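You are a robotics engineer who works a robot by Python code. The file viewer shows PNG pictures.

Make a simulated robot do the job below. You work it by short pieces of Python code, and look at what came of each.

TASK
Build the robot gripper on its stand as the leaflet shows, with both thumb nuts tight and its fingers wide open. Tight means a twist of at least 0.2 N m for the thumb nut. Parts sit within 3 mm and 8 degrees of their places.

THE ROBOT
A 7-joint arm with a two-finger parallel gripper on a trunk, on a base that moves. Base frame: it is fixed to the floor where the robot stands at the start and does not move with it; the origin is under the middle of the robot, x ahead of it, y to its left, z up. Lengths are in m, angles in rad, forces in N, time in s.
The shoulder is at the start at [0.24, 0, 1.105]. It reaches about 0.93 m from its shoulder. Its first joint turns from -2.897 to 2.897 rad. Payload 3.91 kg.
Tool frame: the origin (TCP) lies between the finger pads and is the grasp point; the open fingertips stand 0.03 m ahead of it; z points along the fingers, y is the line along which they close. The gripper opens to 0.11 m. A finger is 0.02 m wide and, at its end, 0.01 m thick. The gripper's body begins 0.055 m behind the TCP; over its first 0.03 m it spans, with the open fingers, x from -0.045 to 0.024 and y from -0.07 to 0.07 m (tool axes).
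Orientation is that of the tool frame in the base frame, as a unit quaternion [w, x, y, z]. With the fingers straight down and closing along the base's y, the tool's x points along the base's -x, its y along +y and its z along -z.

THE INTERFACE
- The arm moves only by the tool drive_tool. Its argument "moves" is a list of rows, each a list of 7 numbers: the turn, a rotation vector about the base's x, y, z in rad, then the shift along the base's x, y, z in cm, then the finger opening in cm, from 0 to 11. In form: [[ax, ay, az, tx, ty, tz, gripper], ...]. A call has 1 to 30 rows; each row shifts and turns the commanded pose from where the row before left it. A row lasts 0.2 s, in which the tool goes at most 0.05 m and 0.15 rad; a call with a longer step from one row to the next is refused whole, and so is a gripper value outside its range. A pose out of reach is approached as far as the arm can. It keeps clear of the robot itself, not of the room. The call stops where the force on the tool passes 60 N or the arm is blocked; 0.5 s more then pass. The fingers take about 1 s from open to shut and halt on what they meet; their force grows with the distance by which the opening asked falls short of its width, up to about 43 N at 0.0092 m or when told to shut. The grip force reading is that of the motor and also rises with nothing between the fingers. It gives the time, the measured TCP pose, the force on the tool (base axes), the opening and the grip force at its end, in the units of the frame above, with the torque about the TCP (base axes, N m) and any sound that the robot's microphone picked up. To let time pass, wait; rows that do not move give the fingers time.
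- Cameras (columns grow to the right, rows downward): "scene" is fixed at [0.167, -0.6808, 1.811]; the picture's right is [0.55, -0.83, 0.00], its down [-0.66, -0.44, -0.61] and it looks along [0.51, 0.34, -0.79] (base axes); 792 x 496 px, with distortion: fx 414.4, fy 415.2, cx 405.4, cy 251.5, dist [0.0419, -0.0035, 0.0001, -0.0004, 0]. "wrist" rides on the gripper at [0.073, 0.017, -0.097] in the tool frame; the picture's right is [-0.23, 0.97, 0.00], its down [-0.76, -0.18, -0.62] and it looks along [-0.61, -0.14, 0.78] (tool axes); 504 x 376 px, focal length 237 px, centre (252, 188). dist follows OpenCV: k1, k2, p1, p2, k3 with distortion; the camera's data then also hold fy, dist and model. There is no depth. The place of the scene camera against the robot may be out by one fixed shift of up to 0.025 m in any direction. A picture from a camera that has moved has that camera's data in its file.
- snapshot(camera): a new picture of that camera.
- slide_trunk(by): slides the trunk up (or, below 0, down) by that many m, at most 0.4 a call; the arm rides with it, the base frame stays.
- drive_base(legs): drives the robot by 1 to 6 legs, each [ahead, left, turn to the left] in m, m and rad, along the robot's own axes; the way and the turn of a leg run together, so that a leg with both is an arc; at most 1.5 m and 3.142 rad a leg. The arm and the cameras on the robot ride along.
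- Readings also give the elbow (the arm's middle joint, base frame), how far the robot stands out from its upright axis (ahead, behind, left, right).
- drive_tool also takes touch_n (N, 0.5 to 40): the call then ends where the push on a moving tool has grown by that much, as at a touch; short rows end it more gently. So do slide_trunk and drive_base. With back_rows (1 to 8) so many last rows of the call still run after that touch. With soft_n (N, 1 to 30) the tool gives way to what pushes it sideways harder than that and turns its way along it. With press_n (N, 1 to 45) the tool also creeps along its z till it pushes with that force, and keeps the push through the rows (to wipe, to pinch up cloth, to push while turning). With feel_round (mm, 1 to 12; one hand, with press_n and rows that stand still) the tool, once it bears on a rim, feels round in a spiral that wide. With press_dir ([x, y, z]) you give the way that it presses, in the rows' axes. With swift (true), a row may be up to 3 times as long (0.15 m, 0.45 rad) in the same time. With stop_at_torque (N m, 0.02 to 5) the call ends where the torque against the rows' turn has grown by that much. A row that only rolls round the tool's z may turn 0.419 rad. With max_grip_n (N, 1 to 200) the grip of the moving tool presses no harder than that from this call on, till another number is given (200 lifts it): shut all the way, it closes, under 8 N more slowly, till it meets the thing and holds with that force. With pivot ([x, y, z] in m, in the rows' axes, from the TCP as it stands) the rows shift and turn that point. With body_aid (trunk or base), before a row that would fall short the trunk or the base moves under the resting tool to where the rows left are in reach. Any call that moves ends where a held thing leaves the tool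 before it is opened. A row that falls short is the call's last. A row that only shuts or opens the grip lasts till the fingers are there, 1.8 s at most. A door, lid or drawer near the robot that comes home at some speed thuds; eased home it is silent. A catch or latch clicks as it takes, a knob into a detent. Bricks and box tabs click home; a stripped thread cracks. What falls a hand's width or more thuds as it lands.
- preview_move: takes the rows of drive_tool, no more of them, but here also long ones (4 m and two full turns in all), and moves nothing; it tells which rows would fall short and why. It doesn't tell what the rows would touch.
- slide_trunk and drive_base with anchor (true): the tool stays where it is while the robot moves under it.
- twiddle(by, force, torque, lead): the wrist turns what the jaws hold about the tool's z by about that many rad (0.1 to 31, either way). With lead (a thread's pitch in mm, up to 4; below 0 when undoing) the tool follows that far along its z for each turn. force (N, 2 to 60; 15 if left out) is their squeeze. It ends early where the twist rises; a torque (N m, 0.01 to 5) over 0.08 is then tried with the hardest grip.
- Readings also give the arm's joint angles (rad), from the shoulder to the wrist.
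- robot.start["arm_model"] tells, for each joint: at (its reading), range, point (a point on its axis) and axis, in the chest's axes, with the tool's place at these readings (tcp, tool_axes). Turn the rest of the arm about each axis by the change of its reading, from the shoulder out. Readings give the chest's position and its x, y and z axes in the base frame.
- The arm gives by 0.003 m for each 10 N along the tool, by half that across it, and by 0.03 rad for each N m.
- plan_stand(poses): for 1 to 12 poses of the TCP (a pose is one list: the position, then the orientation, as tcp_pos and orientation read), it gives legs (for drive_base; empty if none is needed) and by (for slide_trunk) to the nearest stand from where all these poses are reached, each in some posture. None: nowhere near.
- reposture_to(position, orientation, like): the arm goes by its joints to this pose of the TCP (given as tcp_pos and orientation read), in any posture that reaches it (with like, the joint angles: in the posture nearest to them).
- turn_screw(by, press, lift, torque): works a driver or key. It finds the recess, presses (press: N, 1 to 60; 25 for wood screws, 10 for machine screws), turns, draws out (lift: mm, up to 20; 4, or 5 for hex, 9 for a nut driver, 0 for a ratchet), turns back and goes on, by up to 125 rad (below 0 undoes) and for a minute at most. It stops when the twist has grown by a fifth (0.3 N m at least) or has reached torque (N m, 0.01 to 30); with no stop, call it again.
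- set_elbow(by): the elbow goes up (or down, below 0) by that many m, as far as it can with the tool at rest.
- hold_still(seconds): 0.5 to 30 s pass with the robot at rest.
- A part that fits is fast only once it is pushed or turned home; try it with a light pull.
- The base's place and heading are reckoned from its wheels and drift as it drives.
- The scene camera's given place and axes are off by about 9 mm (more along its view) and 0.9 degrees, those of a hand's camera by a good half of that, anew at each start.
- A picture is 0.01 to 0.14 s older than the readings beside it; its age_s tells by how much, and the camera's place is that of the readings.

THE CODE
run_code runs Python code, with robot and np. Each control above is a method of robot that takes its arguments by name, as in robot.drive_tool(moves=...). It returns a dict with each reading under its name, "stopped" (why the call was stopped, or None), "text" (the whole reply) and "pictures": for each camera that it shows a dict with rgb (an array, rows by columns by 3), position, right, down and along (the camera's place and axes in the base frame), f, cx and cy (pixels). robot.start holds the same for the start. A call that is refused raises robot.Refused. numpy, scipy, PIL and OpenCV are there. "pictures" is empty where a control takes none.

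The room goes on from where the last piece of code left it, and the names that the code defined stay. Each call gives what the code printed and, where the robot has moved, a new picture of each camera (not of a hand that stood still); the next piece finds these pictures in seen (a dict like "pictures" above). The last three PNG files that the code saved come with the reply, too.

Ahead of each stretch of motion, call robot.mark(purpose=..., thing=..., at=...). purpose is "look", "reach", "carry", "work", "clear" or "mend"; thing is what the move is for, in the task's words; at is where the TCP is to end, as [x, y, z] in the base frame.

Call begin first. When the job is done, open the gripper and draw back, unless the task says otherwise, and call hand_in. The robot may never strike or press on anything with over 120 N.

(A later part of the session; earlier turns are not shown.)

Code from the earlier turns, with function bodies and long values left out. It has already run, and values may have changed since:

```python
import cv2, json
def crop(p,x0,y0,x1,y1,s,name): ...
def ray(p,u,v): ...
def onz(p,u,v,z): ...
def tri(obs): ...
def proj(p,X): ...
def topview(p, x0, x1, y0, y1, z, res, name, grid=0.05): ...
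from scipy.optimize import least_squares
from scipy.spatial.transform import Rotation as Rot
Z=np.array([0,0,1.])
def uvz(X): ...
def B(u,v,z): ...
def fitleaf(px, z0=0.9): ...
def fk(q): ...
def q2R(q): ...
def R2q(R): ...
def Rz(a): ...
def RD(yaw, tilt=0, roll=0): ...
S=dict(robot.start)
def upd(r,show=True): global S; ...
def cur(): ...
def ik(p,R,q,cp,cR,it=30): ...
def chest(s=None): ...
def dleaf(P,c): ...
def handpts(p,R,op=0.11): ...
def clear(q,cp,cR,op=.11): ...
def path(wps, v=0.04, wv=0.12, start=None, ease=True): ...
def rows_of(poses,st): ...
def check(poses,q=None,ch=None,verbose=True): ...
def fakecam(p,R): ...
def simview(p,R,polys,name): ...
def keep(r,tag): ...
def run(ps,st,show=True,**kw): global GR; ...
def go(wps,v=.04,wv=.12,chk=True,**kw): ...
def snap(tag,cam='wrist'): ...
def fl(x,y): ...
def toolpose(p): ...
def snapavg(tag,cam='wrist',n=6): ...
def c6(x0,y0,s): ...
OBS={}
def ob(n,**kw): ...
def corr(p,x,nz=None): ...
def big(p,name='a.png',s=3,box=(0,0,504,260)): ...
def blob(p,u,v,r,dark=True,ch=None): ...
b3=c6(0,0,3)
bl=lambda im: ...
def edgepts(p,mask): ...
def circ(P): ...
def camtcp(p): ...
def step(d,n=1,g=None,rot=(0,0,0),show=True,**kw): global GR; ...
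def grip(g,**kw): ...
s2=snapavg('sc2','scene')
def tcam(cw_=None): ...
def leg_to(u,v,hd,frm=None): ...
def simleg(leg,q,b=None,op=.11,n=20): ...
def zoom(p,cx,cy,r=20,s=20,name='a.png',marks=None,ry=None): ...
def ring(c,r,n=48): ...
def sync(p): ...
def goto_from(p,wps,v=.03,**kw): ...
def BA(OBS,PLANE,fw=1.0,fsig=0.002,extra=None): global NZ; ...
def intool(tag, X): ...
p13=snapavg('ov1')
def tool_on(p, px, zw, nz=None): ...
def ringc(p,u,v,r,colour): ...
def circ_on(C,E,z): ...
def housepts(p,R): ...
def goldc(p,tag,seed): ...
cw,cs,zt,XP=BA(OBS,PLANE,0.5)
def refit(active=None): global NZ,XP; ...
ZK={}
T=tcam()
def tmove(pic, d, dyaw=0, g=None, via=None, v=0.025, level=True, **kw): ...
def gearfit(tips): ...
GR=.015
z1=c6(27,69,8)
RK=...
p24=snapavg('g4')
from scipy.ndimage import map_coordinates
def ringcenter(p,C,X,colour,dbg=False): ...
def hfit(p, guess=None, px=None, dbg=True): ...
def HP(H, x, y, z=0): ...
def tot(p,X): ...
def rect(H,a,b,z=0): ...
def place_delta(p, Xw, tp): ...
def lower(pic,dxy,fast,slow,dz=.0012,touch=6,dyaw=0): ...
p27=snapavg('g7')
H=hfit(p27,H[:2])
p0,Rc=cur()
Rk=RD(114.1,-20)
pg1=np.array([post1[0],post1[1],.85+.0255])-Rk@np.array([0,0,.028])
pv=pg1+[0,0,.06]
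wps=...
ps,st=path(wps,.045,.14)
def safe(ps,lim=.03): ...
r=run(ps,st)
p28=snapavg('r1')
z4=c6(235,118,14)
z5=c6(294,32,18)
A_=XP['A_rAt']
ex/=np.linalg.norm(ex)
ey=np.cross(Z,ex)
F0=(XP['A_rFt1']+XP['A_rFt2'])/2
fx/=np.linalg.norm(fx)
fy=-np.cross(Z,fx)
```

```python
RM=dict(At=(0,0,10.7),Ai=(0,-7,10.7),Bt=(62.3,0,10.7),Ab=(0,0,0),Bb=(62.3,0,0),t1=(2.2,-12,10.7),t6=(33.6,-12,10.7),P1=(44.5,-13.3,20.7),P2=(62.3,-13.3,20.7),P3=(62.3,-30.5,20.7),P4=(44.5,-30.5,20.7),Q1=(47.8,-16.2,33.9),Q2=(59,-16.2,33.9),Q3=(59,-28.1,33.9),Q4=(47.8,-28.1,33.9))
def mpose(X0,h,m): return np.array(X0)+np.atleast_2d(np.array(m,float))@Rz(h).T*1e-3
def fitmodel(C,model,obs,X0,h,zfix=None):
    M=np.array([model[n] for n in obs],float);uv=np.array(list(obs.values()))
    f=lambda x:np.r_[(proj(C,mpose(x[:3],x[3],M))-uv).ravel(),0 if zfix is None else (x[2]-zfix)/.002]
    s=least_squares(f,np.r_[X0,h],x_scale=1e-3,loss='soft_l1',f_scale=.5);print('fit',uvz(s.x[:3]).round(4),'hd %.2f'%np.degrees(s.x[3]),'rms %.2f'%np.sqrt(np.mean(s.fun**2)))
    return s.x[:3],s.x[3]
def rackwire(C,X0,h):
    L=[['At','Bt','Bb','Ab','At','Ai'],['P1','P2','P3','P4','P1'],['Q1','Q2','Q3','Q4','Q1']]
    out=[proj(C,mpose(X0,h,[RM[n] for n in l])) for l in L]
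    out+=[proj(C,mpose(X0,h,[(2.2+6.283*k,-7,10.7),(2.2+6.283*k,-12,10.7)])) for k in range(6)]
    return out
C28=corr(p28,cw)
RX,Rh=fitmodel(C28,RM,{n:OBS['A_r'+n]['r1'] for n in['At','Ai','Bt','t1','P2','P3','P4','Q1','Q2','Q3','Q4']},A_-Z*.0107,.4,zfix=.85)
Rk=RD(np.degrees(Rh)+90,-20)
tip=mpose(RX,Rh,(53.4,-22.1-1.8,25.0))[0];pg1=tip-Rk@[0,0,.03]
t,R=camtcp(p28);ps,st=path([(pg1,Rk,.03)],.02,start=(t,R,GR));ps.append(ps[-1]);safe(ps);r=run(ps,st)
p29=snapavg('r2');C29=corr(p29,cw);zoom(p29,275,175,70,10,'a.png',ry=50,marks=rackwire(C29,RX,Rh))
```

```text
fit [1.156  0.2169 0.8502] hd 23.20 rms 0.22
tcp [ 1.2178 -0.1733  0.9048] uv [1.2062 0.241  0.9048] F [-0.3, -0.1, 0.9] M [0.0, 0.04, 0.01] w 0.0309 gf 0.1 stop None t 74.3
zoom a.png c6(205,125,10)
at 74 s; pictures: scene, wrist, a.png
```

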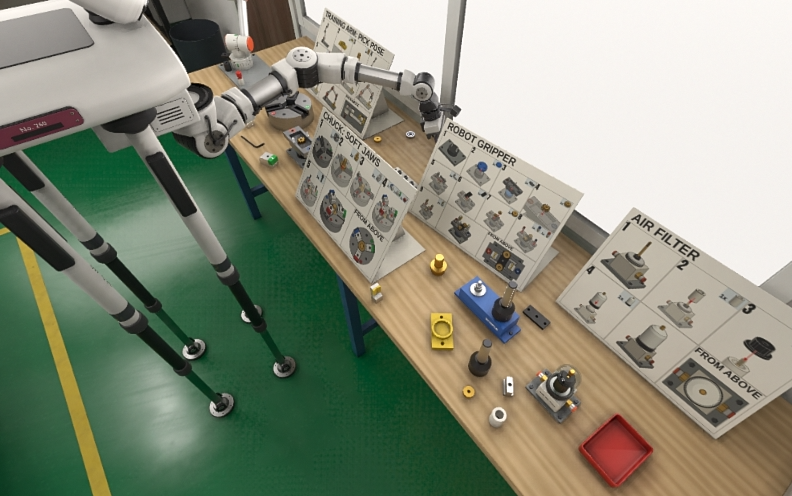

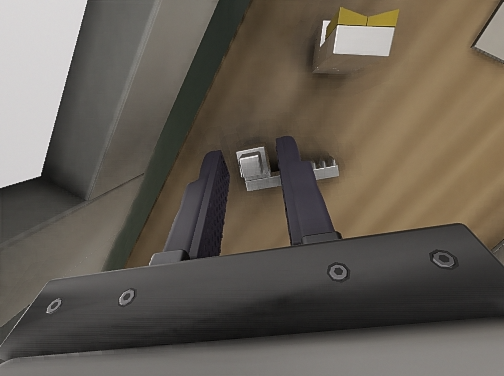

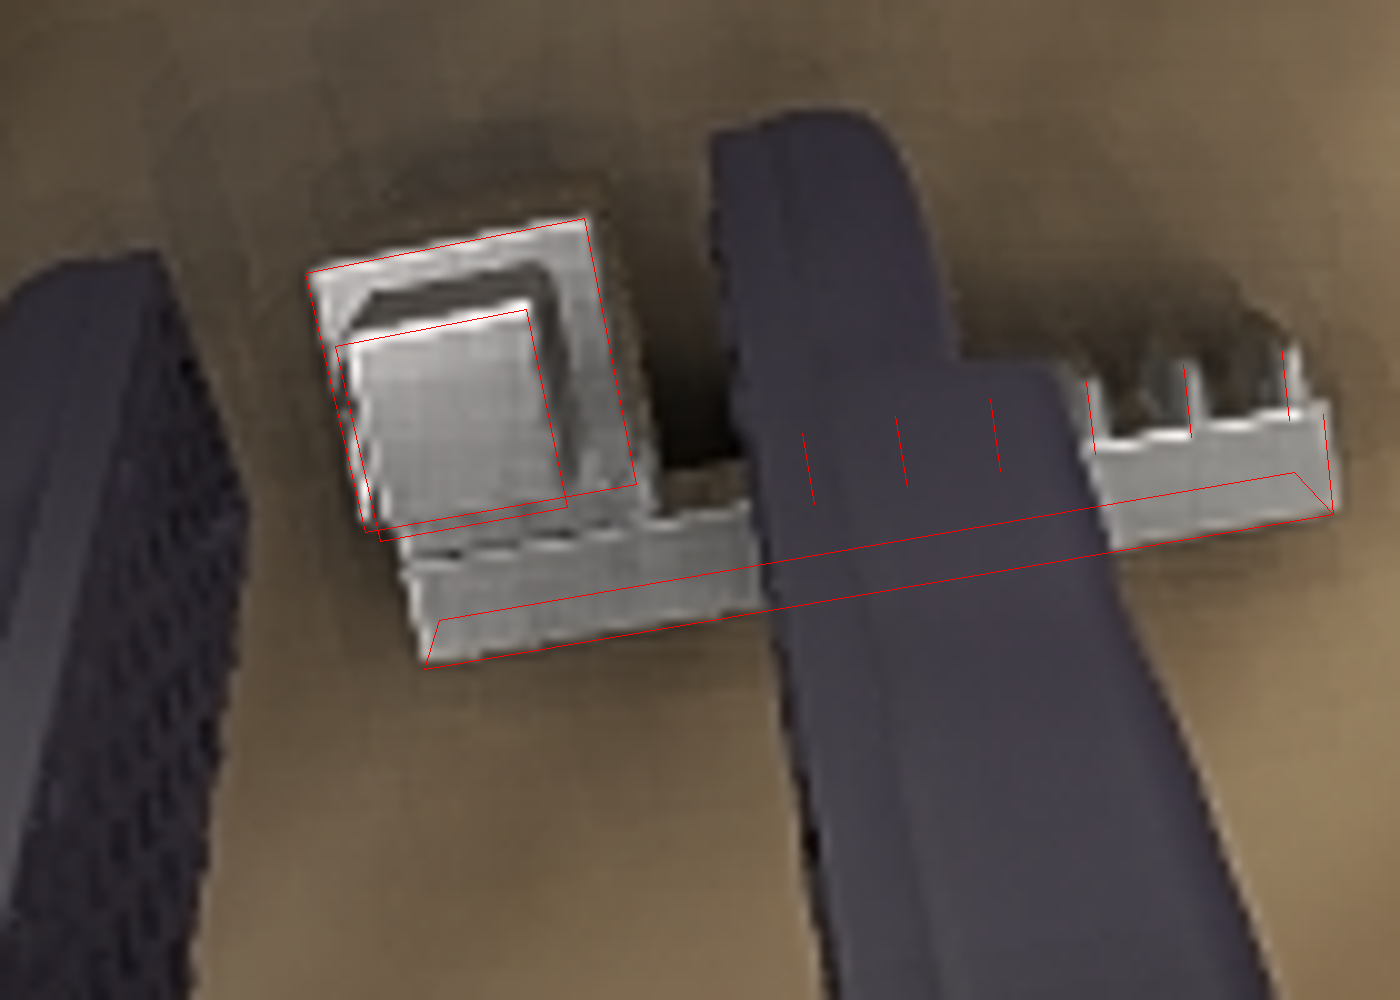

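```python
print(tot(p29,mpose(RX,Rh,(53.4,-22.1,28))[0]))
r=grip(0.0,max_grip_n=40)
p30=snapavg('r3');C30=corr(p30,cw);zoom(p30,275,175,70,10,'a.png',ry=50,marks=rackwire(C30,RX,Rh))
```

```text
[-0.0020189  -0.00060865  0.02670847]
tcp [ 1.2178 -0.1733  0.9053] uv [1.2062 0.241  0.9053] F [-0.4, -0.3, 2.0] M [-0.03, 0.12, -0.01] w 0.011 gf 42.6 stop None t 75.4
zoom a.png c6(205,125,10)
at 75 s; pictures: scene, wrist, a.png
```

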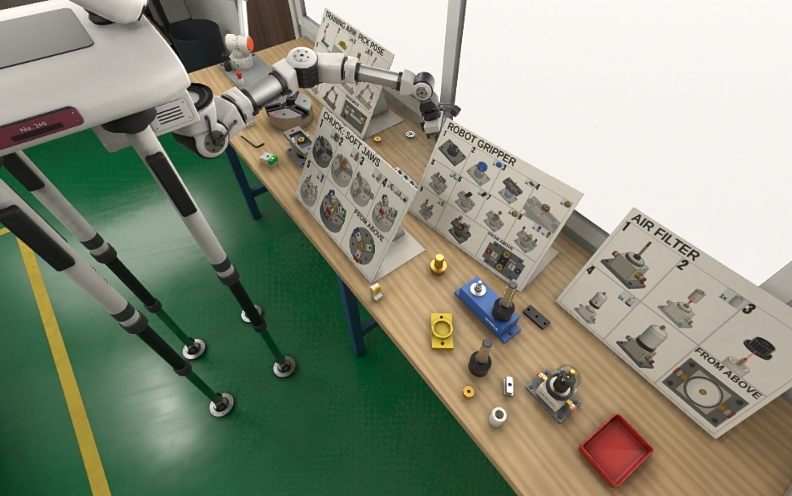

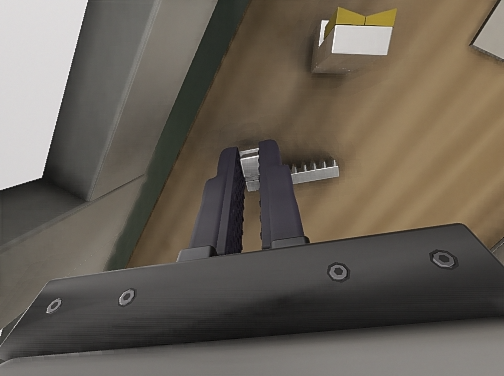

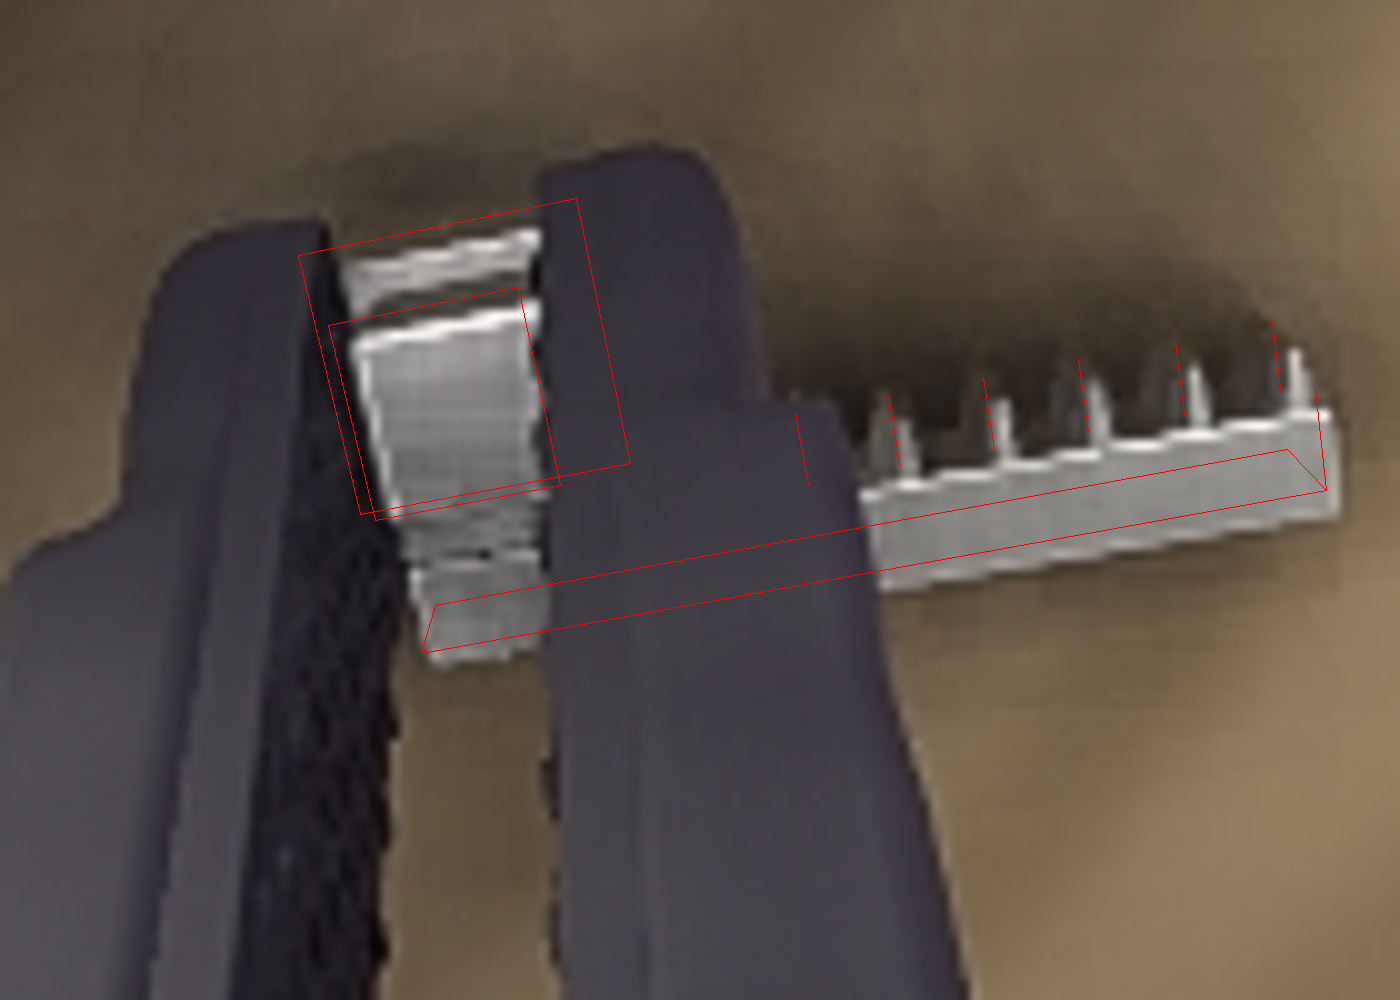

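```python
H0=hfit(p27,H[:2],dbg=False)[:2];H0=(H0[0]*0+(XP['A_Hb']+XP['A_Hr'])/2,np.radians(70.95))
z6=c6(205,125,10)
o={'At':z6(1341,515),'Ai':z6(1333,408),'Bt':z6(431,666),'t1':z6(1293,347),'Q3':z6(351,343)}
RXh,Rhh=fitmodel(C30,RM,o,RX,Rh,zfix=.85)
def held_rel(p,X0,h):
    t,R=camtcp(p);return R.T@(X0-t),R.T@Rz(h)
rel=held_rel(p30,RXh,Rhh)
def tool_for(rel,X0,h):
    R=Rz(h)@rel[1].T;return X0-R@rel[0],R
def rack_target(H,far,xc,zb,gap=.0006):
    # xc: rack coordinate (mm) that faces the axle; zb: rack bottom over the housing top
    s=1 if far else -1
    return HP(H,s*xc*1e-3,s*(.0224-gap),zb),H[1]+(np.pi if far else 0)
pe,Re=tool_for(rel,*rack_target(H0,True,21.05,.026))
p0,Rc=cur();RZ=lambda a:Rz(np.radians(a))@Rc
tot_turn=np.degrees(Rot.from_matrix(Re@Rc.T).as_rotvec()[2]);print(tot_turn,uvz(pe))
wps=[(p0+[0,0,.04],Rc,0),(B(1.15,.29,1.0),RZ(-10),0),(B(1.03,.385,1.03),RZ(-55),0),(B(.91,.48,1.04),RZ(-115),0),(pe+[0,0,.015],Re,0),(pe,Re,0)]
ps,st=path(wps,.045,.14);ps.append(ps[-1]);q=check(ps)
pe2,_=tool_for(rel,*rack_target(H0,True,21.05,-.012));check(path([(pe2,Re,0)],start=(pe,Re,0))[0],q)
```

```text
fit [1.1543 0.2176 0.8505] hd 22.62 rms 0.24
-131.49171698541 [0.83005581 0.48467024 1.00097766]
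21 rows; clear {'upper': (0.094, 'chuck'), 'fore': (0.093, 'arm'), 'wrist': (0.073, 'chuck'), 'hand': (0.047, 'chuck')} ikerr 0.0000 lim 0.08 q [-1.19  1.59  1.31  2.25  1.06  1.91  1.96] elbow uv [0.7  0.78 1.12]
1 rows; clear {'upper': (0.22, 'chuck'), 'fore': (0.079, 'chuck'), 'wrist': (0.076, 'chuck'), 'hand': (0.049, 'chuck')} ikerr 0.0000 lim 0.13 q [-1.2   1.54  1.39  2.27  1.16  1.87  1.98] elbow uv [0.7  0.78 1.1 ]
at 75 s; pictures: none, as the robot has not moved
```

```python
safe(ps)
robot.mark(purpose='carry',thing='first rack',at=list(map(float,pe2)))
r=run(ps,st);print(r['joint angles'],uvz(r['elbow']))
p31=snapavg('r4');C31=corr(p31,cw)
def held_world(p,rel):
    t,R=camtcp(p);M=R@rel[1];return t+R@rel[0],np.arctan2(M[1,0],M[0,0])
def hwire(C,H): return [proj(C,rect(H,.0706,.0296)),proj(C,rect(H,.0446,.0224)),proj(C,ring(HP(H,.0596,0),.0099)),proj(C,ring(HP(H,-.0596,0),.0099))]
zoom(p31,290,140,120,6,'a.png',ry=75,marks=hwire(C31,H0)+rackwire(C31,*held_world(p31,rel)))
```

```text
tcp [0.9445 0.1823 0.9978] uv [0.8303 0.4857 0.9978] F [-0.1, -0.4, -1.1] M [0.01, -0.02, 0.02] w 0.0111 gf 43.3 stop None t 80.0
[-1.232, 1.777, 1.41, 2.25, 1.007, 1.731, 2.066] [0.68537157 0.77866428 1.1835    ]
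zoom a.png c6(170,65,6)
at 80 s; pictures: scene, wrist, a.png
```

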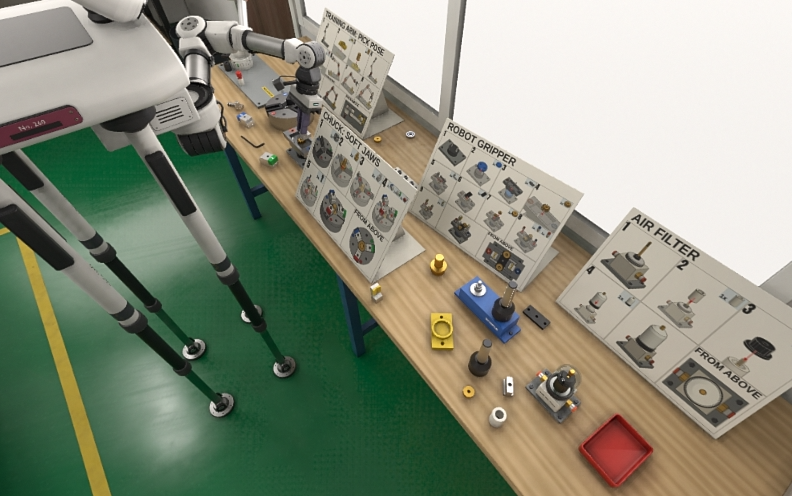

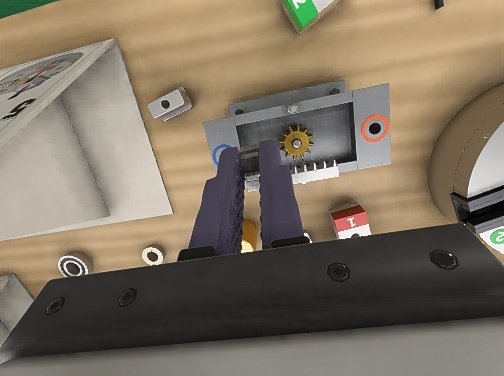

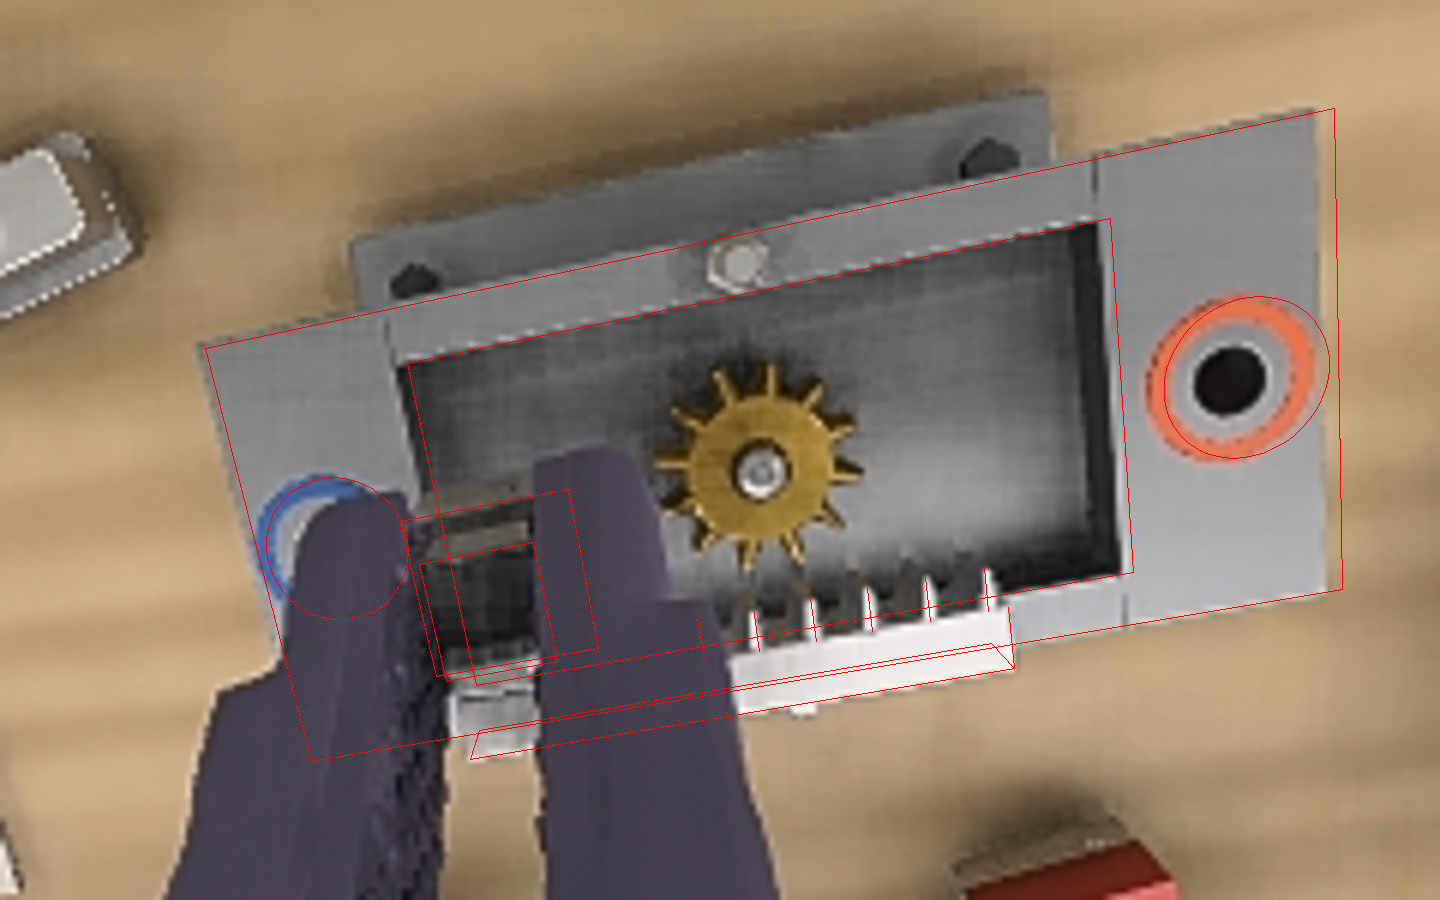

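```python
HM=dict(oNR=(70.6,29.6,0),oFR=(70.6,-29.6,0),oNB=(-70.6,29.6,0),oFB=(-70.6,-29.6,0),pNR=(44.6,22.4,0),pFR=(44.6,-22.4,0),pNB=(-44.6,22.4,0),pFB=(-44.6,-22.4,0),sNR=(44.6,29.6,0),sFR=(44.6,-29.6,0),sNB=(-44.6,29.6,0),sFB=(-44.6,-29.6,0),red=(59.6,0,0),blue=(-59.6,0,0),axle=(0,0,6),studN=(0,26,19.5),studF=(0,-26,19.5))
def fingermask(p,width):
    m=np.zeros((376,504),np.uint8);h=width/2
    for s in(-1,1):
        P=[(x,s*(h+y),z) for x in(-.012,.012) for y,z in((-.001,.031),(.012,.031),(-.001,-.05),(.028,-.05),(.021,.008))]
        cv2.fillConvexPoly(m,cv2.convexHull(proj(T,P).astype(np.int32)),1)
    cv2.fillConvexPoly(m,np.array([[0,268],[504,205],[504,376],[0,376]],np.int32),1)
    return m
def hedge(p,H,width,occ=(),skip=(),sr=(4,2.5,1.5,1.2),show=False):
    # refine the housing pose on its top edges; occ: lists of world points that hide it
    C=corr(p,cw);im=cv2.GaussianBlur(p['rgb'].astype(np.float32),(0,0),.6);m=fingermask(p,width)
    for P in occ: cv2.fillConvexPoly(m,cv2.convexHull(proj(C,P).astype(np.int32)),1)
    m=cv2.dilate(m,np.ones((5,5)))
    segs=[s for s in[('oNR','oNB'),('oFR','oFB'),('oNR','oFR'),('oNB','oFB'),('pNR','pNB'),('pFR','pFB'),('pNR','pFR'),('pNB','pFB')] if s not in skip]
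    M=[];Dn=[]
    for a,b in segs:
        a,b=np.array(HM[a]),np.array(HM[b]);L=np.linalg.norm(b-a)
        for s in np.arange(2,L-1.5,2.): 
            X=a+(b-a)*s/L
            if abs(X[0])<7 and abs(X[1])>20: continue
            M.append(X);Dn.append((b-a)/L)
    M=np.array(M);Dn=np.array(Dn);x=np.r_[H[0],H[1]]
    for R_ in sr:
        uv=proj(C,mpose(x[:3],x[3],M));tg=proj(C,mpose(x[:3],x[3],M+Dn))-uv;tg/=np.linalg.norm(tg,axis=1)[:,None];nn=np.c_[-tg[:,1],tg[:,0]]
        ok=(uv[:,0]>5)&(uv[:,0]<498)&(uv[:,1]>5)&(uv[:,1]<370);ok[ok]=m[uv[ok,1].astype(int),uv[ok,0].astype(int)]==0
        ss=np.arange(-R_-.5,R_+.51,.1);Q=uv[:,None]+nn[:,None]*ss[None,:,None]
        Pf=sum(np.stack([map_coordinates(im[...,c],[(Q+tg[:,None]*k)[...,1],(Q+tg[:,None]*k)[...,0]],order=1) for c in range(3)],-1) for k in(-1,0,1))/3
        G=np.linalg.norm(Pf[:,10:]-Pf[:,:-10],axis=2);sm=ss[5:-5];i=G.argmax(1);ok&=(G.max(1)>10)&(i>0)&(i<len(sm)-1)
        W=np.clip(G-.7*G.max(1,keepdims=True),0,None)*(np.abs(sm[None]-sm[i][:,None])<1);e=uv+nn*((W*sm).sum(1)/(W.sum(1)+1e-9))[:,None]
        f=lambda y:((proj(C,mpose(y[:3],y[3],M[ok]))-e[ok])*nn[ok]).sum(1)
        s=least_squares(f,x,x_scale=1e-3,loss='cauchy',f_scale=.3);x=s.x
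    print('hedge',uvz(x[:3]).round(4),'hd %.2f'%np.degrees(x[3]),ok.sum(),'med %.2f'%np.median(np.abs(s.fun)))
    return x[:3],x[3]
def rackocc(X0,h): return [mpose(X0,h,[(x,y,z) for x in(-1,63) for y in(1,-13) for z in(0,11)]),mpose(X0,h,[(x,y,z) for x in(44,63) for y in(1,-31) for z in(0,34)])]
z7=c6(170,65,6)
Hm=fitmodel(C31,HM,{n:z7(*px) for n,px in dict(oNR=(1317,108),oFR=(1329,592),oNB=(197,343),pNR=(1098,221),pFR=(1122,574),pNB=(396,365),red=(1230,380)).items()},*H0)
H=hedge(p31,Hm,.011,rackocc(*held_world(p31,rel)))
hedge(p24,hfit(p24,H0,dbg=False),.026);print(uvz(hfit(p24,H0,dbg=False)[0]))
def gearphase(p,H,zg=-.001):
    C=corr(p,cw);im=p['rgb'].astype(float);g=np.clip((im[...,0]-im[...,2])/(im.sum(2)+30),0,1)*np.sqrt(im[...,0])
    an=np.radians(np.arange(0,360,1.));out=0
    for rr in(.0105,.0115,.0125):
        uv=proj(C,[HP(H,rr*np.cos(a),rr*np.sin(a),zg) for a in an]);out=out+map_coordinates(g,[uv[:,1],uv[:,0]],order=1)
    return np.degrees(np.angle((out*np.exp(12j*an)).sum()))/12%30
print('gear teeth at',gearphase(p31,H),gearphase(p27,hfit(p27,H0,dbg=False)))
def rack_in_H(X0,h,H):
    d=X0-H[0];return np.array([d@(HP(H,1,0)-H[0]),d@(HP(H,0,1)-H[0]),d[2]])*1e3,np.degrees(h-H[1])%360
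print(rack_in_H(*held_world(p31,rel),H))
```

```text
fit [0.8228 0.5156 0.9201] hd 70.81 rms 0.31
hedge [0.8227 0.5154 0.9206] hd 70.50 172 med 0.28
hedge [0.8227 0.516  0.9216] hd 70.96 215 med 0.27
[0.82321915 0.51577468 0.92058513]
gear teeth at 14.408781490687561 14.634161079243823
(array([22.49348943, 21.52875565, 23.96777866]), np.float64(180.67508910485515))
at 80 s; pictures: none, as the robot has not moved
```

```python
Hu=((Hm[0]+H[0])/2,(Hm[1]+H[1])/2)
pe,Re=tool_for(rel,*rack_target(Hu,True,21.05,.004,gap=.0008))
t,R=camtcp(p31);ps,st=path([(pe+[0,0,.012],Re,0),(pe,Re,0)],.008,start=(t,R,GR));ps.append(ps[-1]);r=run(ps,st,touch_n=5)
p32=snapavg('r5');C32=corr(p32,cw);hw=held_world(p32,rel)
H=hedge(p32,Hu,.011,rackocc(*hw));print(rack_in_H(*hw,H))
zoom(p32,290,150,120,6,'a.png',ry=75,marks=hwire(C32,H)+rackwire(C32,*hw))
```

```text
tcp [0.943  0.1815 0.979 ] uv [0.8292 0.4844 0.979 ] F [0.1, 1.1, -1.5] M [-0.02, 0.03, 0.01] w 0.0111 gf 42.9 stop None t 81.5
hedge [0.8238 0.5169 0.9203] hd 70.45 171 med 0.33
(array([20.92442251, 21.4789653 ,  3.62700403]), np.float64(180.3677485301716))
zoom a.png c6(170,75,6)
at 81 s; pictures: scene, wrist, a.png
```

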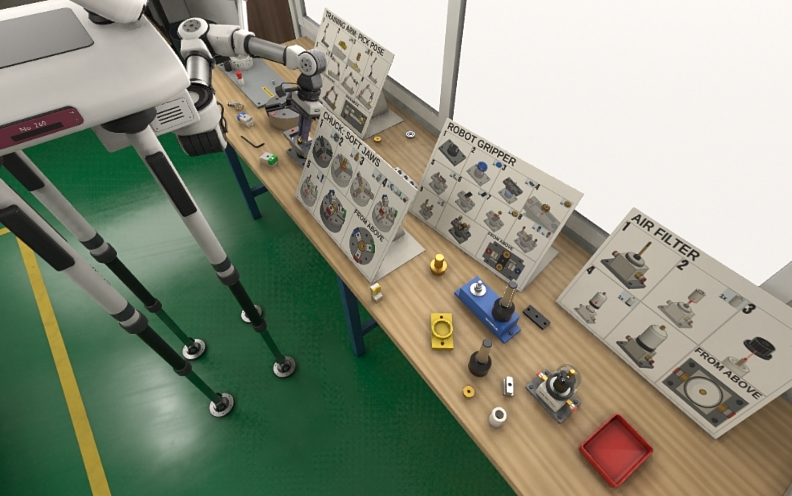

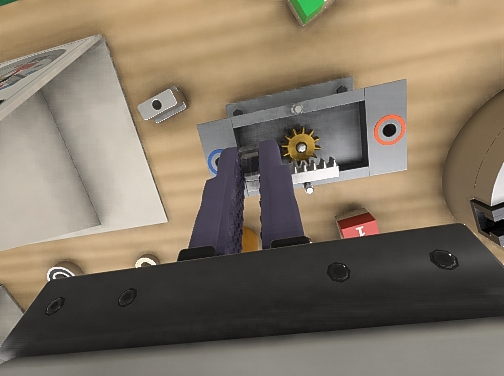

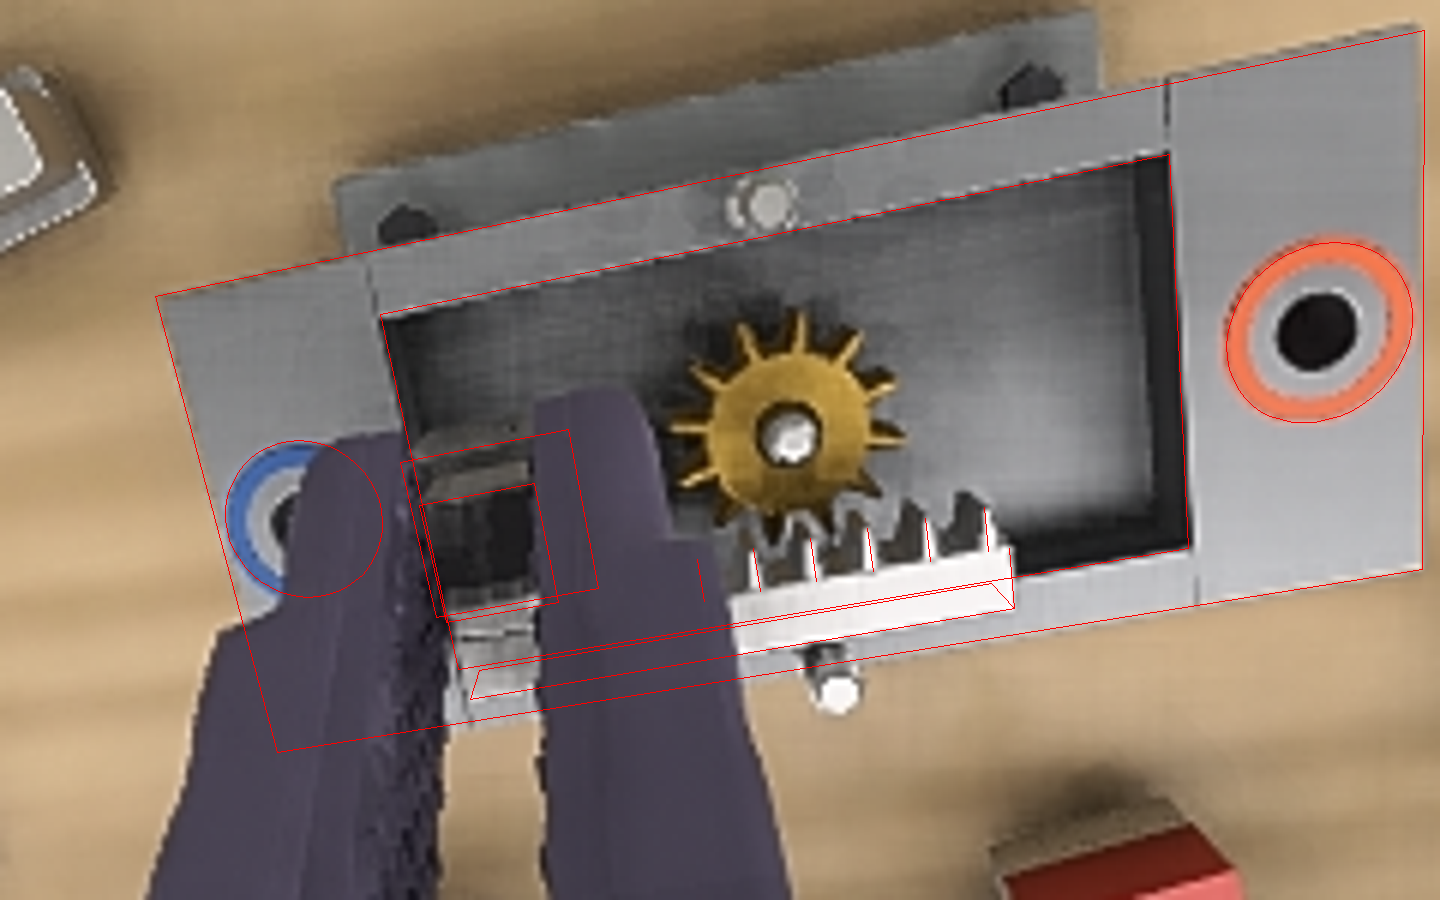

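```python
r=upd(robot.drive_tool(moves=[[0,0,0,0,0,-.12,0]]*17,touch_n=5))
p33=snapavg('r6');C33=corr(p33,cw);hw=held_world(p33,rel)
H=hedge(p33,H,.011,rackocc(*hw));print(rack_in_H(*hw,H))
zoom(p33,300,155,125,6,'a.png',ry=75,marks=hwire(C33,H)+rackwire(C33,*hw))
```

```text
tcp [0.9433 0.1807 0.9746] uv [0.8297 0.4838 0.9746] F [-0.4, -0.1, 0.2] M [0.01, -0.04, 0.03] w 0.0111 gf 42.5 stop stopped in row 6: the force on the tool changed by as much as was asked; the commanded pose now lies on the row's line, as far along as the tool got t 83.1
hedge [0.8233 0.5163 0.9218] hd 70.46 184 med 0.32
(array([20.14818567, 21.48331639, -0.77679553]), np.float64(180.2960823277669))
zoom a.png c6(175,80,6)
at 83 s; pictures: scene, wrist, a.png
```

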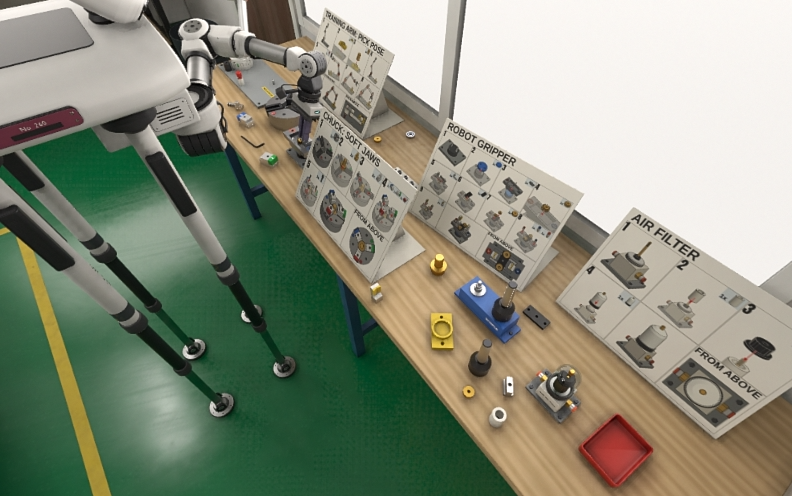

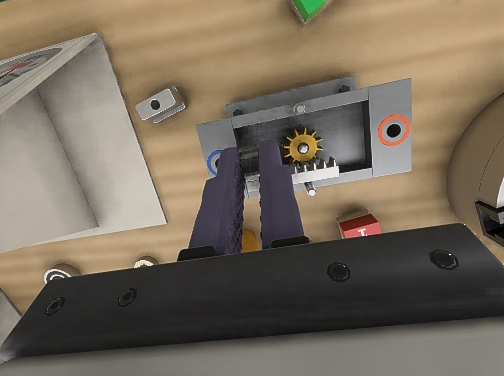

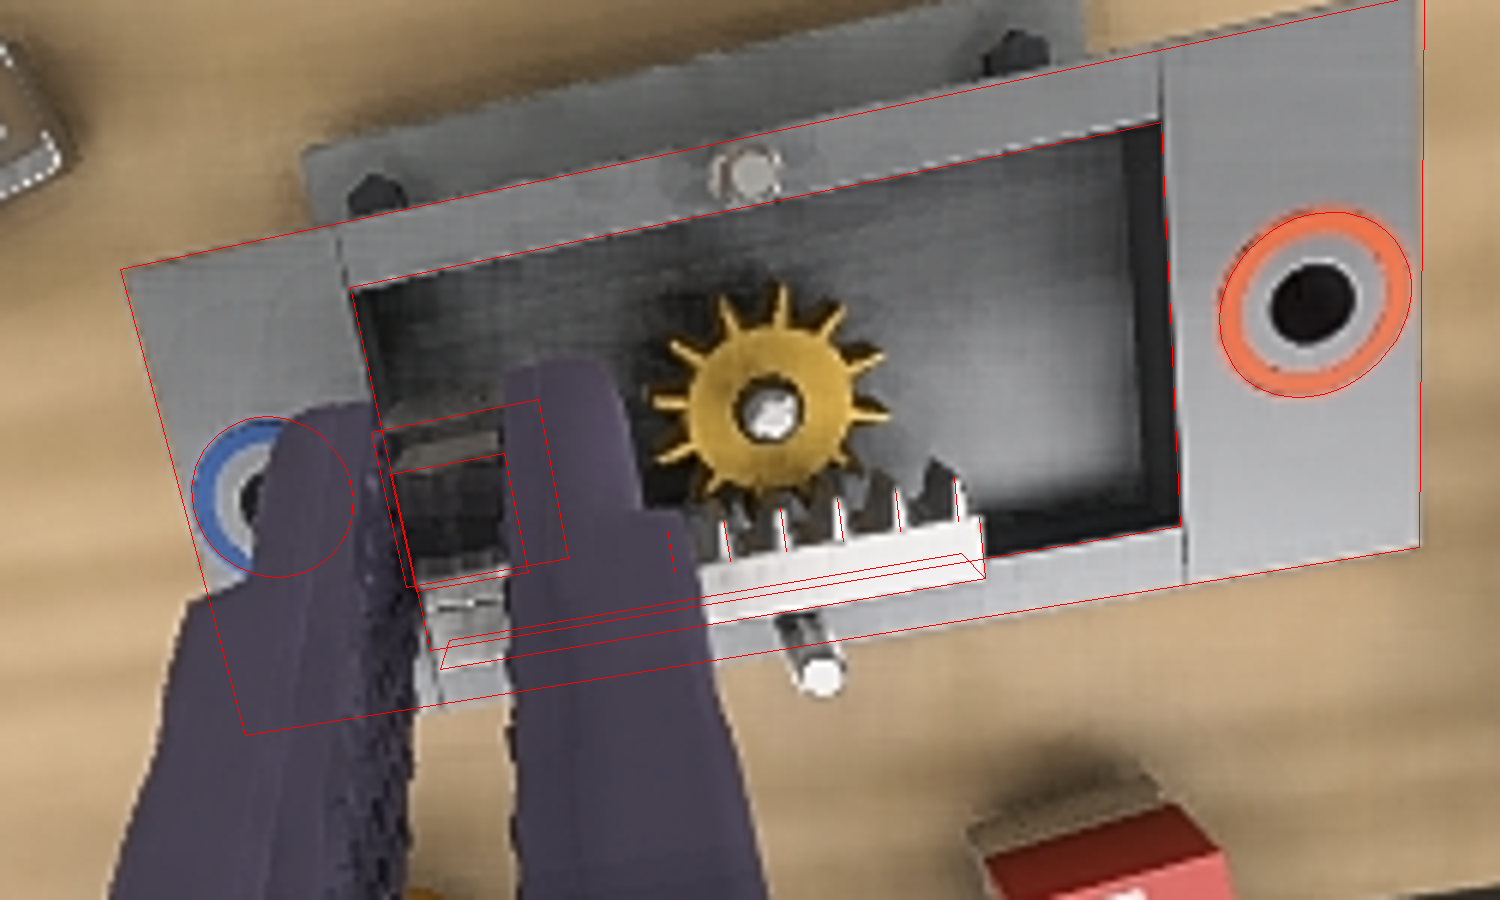

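```python
d=HP(H,.0008,.00055)-H[0]
r=upd(robot.drive_tool(moves=[[0,0,0,d[0]*100,d[1]*100,.05,0],[0,0,0,0,0,0,0]]+[[0,0,0,0,0,-.1,0]]*16,touch_n=5))
p34=snapavg('r7');C34=corr(p34,cw);hw=held_world(p34,rel)
H=hedge(p34,H,.011,rackocc(*hw));print(rack_in_H(*hw,H))
zoom(p34,305,155,125,6,'a.png',ry=75,marks=hwire(C34,H)+rackwire(C34,*hw))
```

```text
tcp [0.9442 0.1803 0.9617] uv [0.8307 0.4837 0.9617] F [0.1, -0.4, 1.0] M [0.02, 0.02, -0.03] w 0.0111 gf 42.5 stop stopped in row 18: the force on the tool changed by as much as was asked; the commanded pose now lies on the row's line, as far along as the tool got t 87.1
hedge [0.8226 0.5157 0.9238] hd 70.95 167 med 0.25
(array([ 21.58714674,  22.3702922 , -14.90659336]), np.float64(179.8015483112188))
zoom a.png c6(180,80,6)
at 87 s; pictures: scene, wrist, a.png
```

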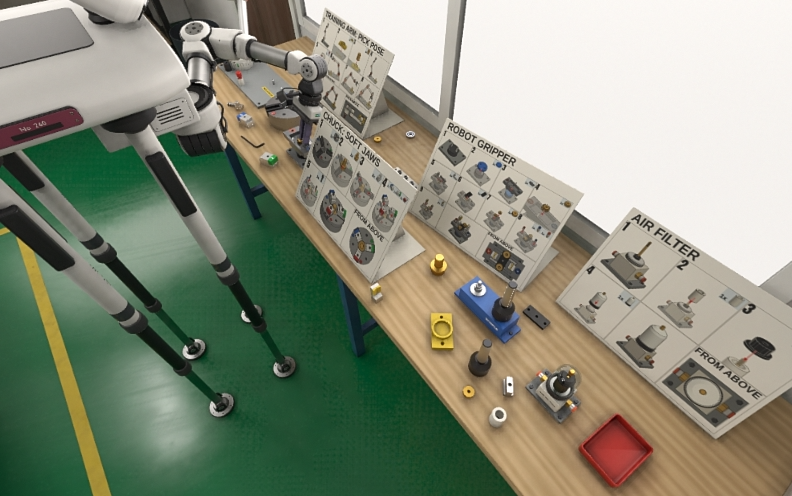

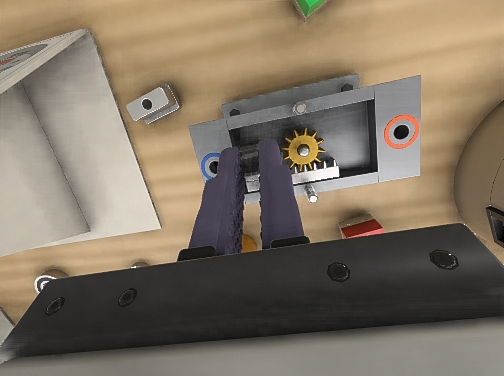

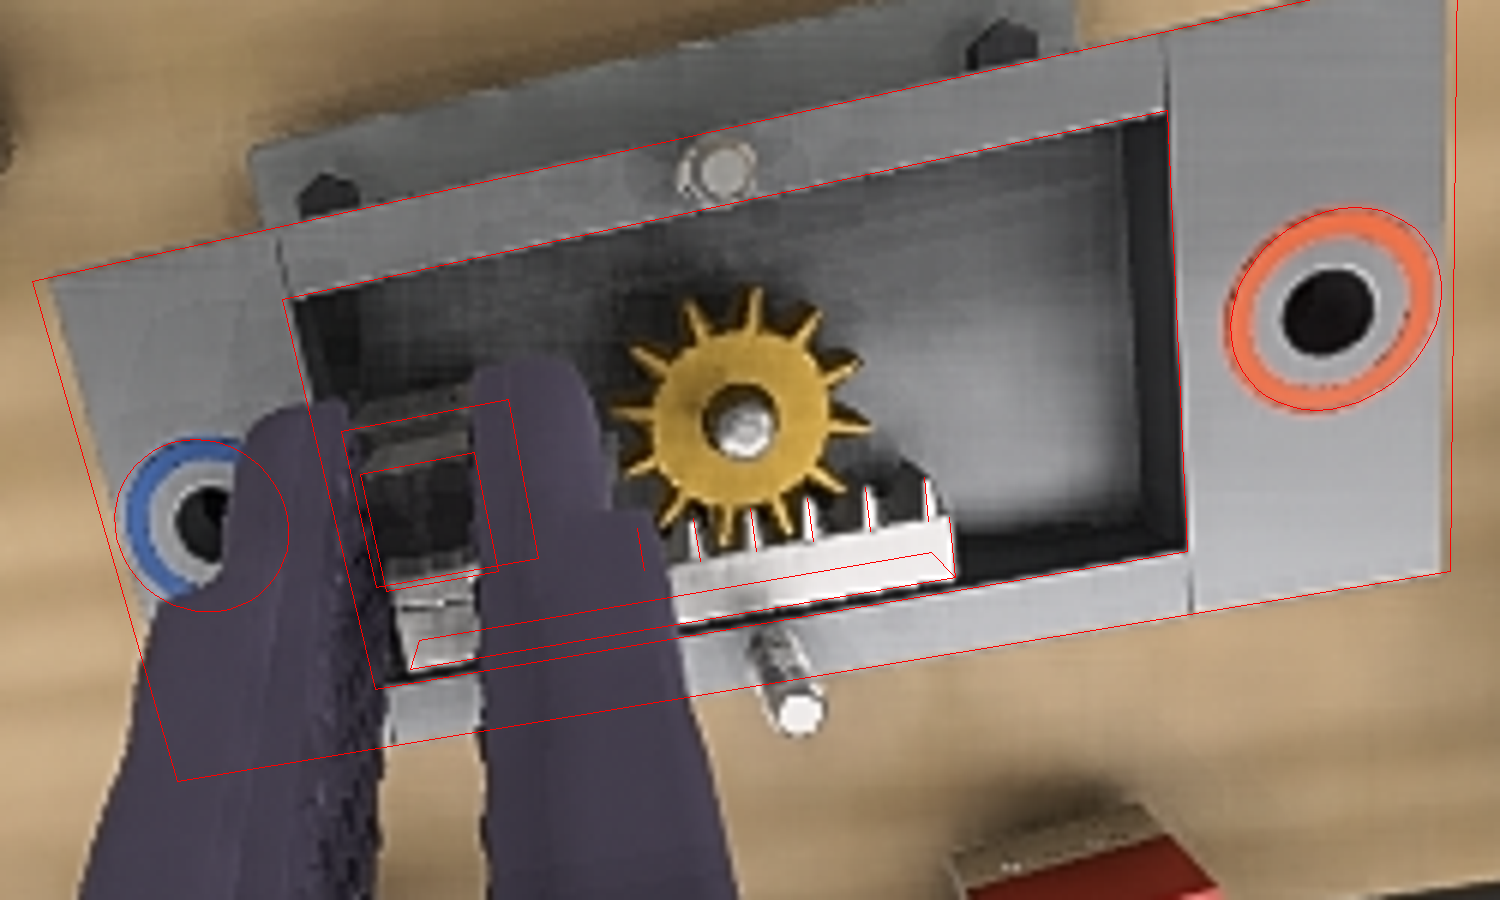

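```python
robot.mark(purpose='clear',thing='first rack',at=[.944,.180,1.0])
r=grip(.024)
p35=snapavg('r8');C35=corr(p35,cw);zoom(p35,305,155,125,6,'a.png',ry=75)
C13=corr(p13,cw,NZ['ov1']);z8=c6(68,191,20)
for n,px,z in[('Bt',(360,262),.861),('At',(222,575),.861),('Bb',(410,200),.85),('blk',(672,312),.85),('post',(425,525),.884)]: print(n,uvz(onz(C13,*z8(*px),z)).round(4))
a=onz(C13,*z8(222,575),.861);b=onz(C13,*z8(360,262),.861);h2=np.arctan2(*(b-a)[1::-1]);print(np.degrees(h2),np.linalg.norm(a-b))
R2X=b-Z*.0107-Rz(h2)@[.0623,0,0]
zoom(p13,88,211,20,20,'b.png',marks=rackwire(C13,R2X,h2));zoom(s2,236,106,16,25,'c.png',marks=rackwire(corr(s2,cs),R2X,h2))
print(uvz(mpose(R2X,h2,(53.4,-22.1,34))[0]))
```

```text
tcp [0.9442 0.1803 0.9617] uv [0.8307 0.4837 0.9617] F [-0.4, 0.8, 0.4] M [-0.02, 0.02, 0.01] w 0.0239 gf 0.1 stop None t 87.9
zoom a.png c6(180,80,6)
Bt [0.777  0.9081 0.861 ]
At [0.736 0.958 0.861]
Bb [0.7769 0.9085 0.85  ]
blk [0.7542 0.8896 0.85  ]
post [0.7555 0.9013 0.884 ]
-69.94491158031785 0.06457427425916068
zoom b.png c6(68,191,20)
zoom c.png c6(220,90,25)
[0.7543173  0.90095884 0.8843    ]
at 88 s; pictures: scene, wrist, a.png, b.png, c.png
```

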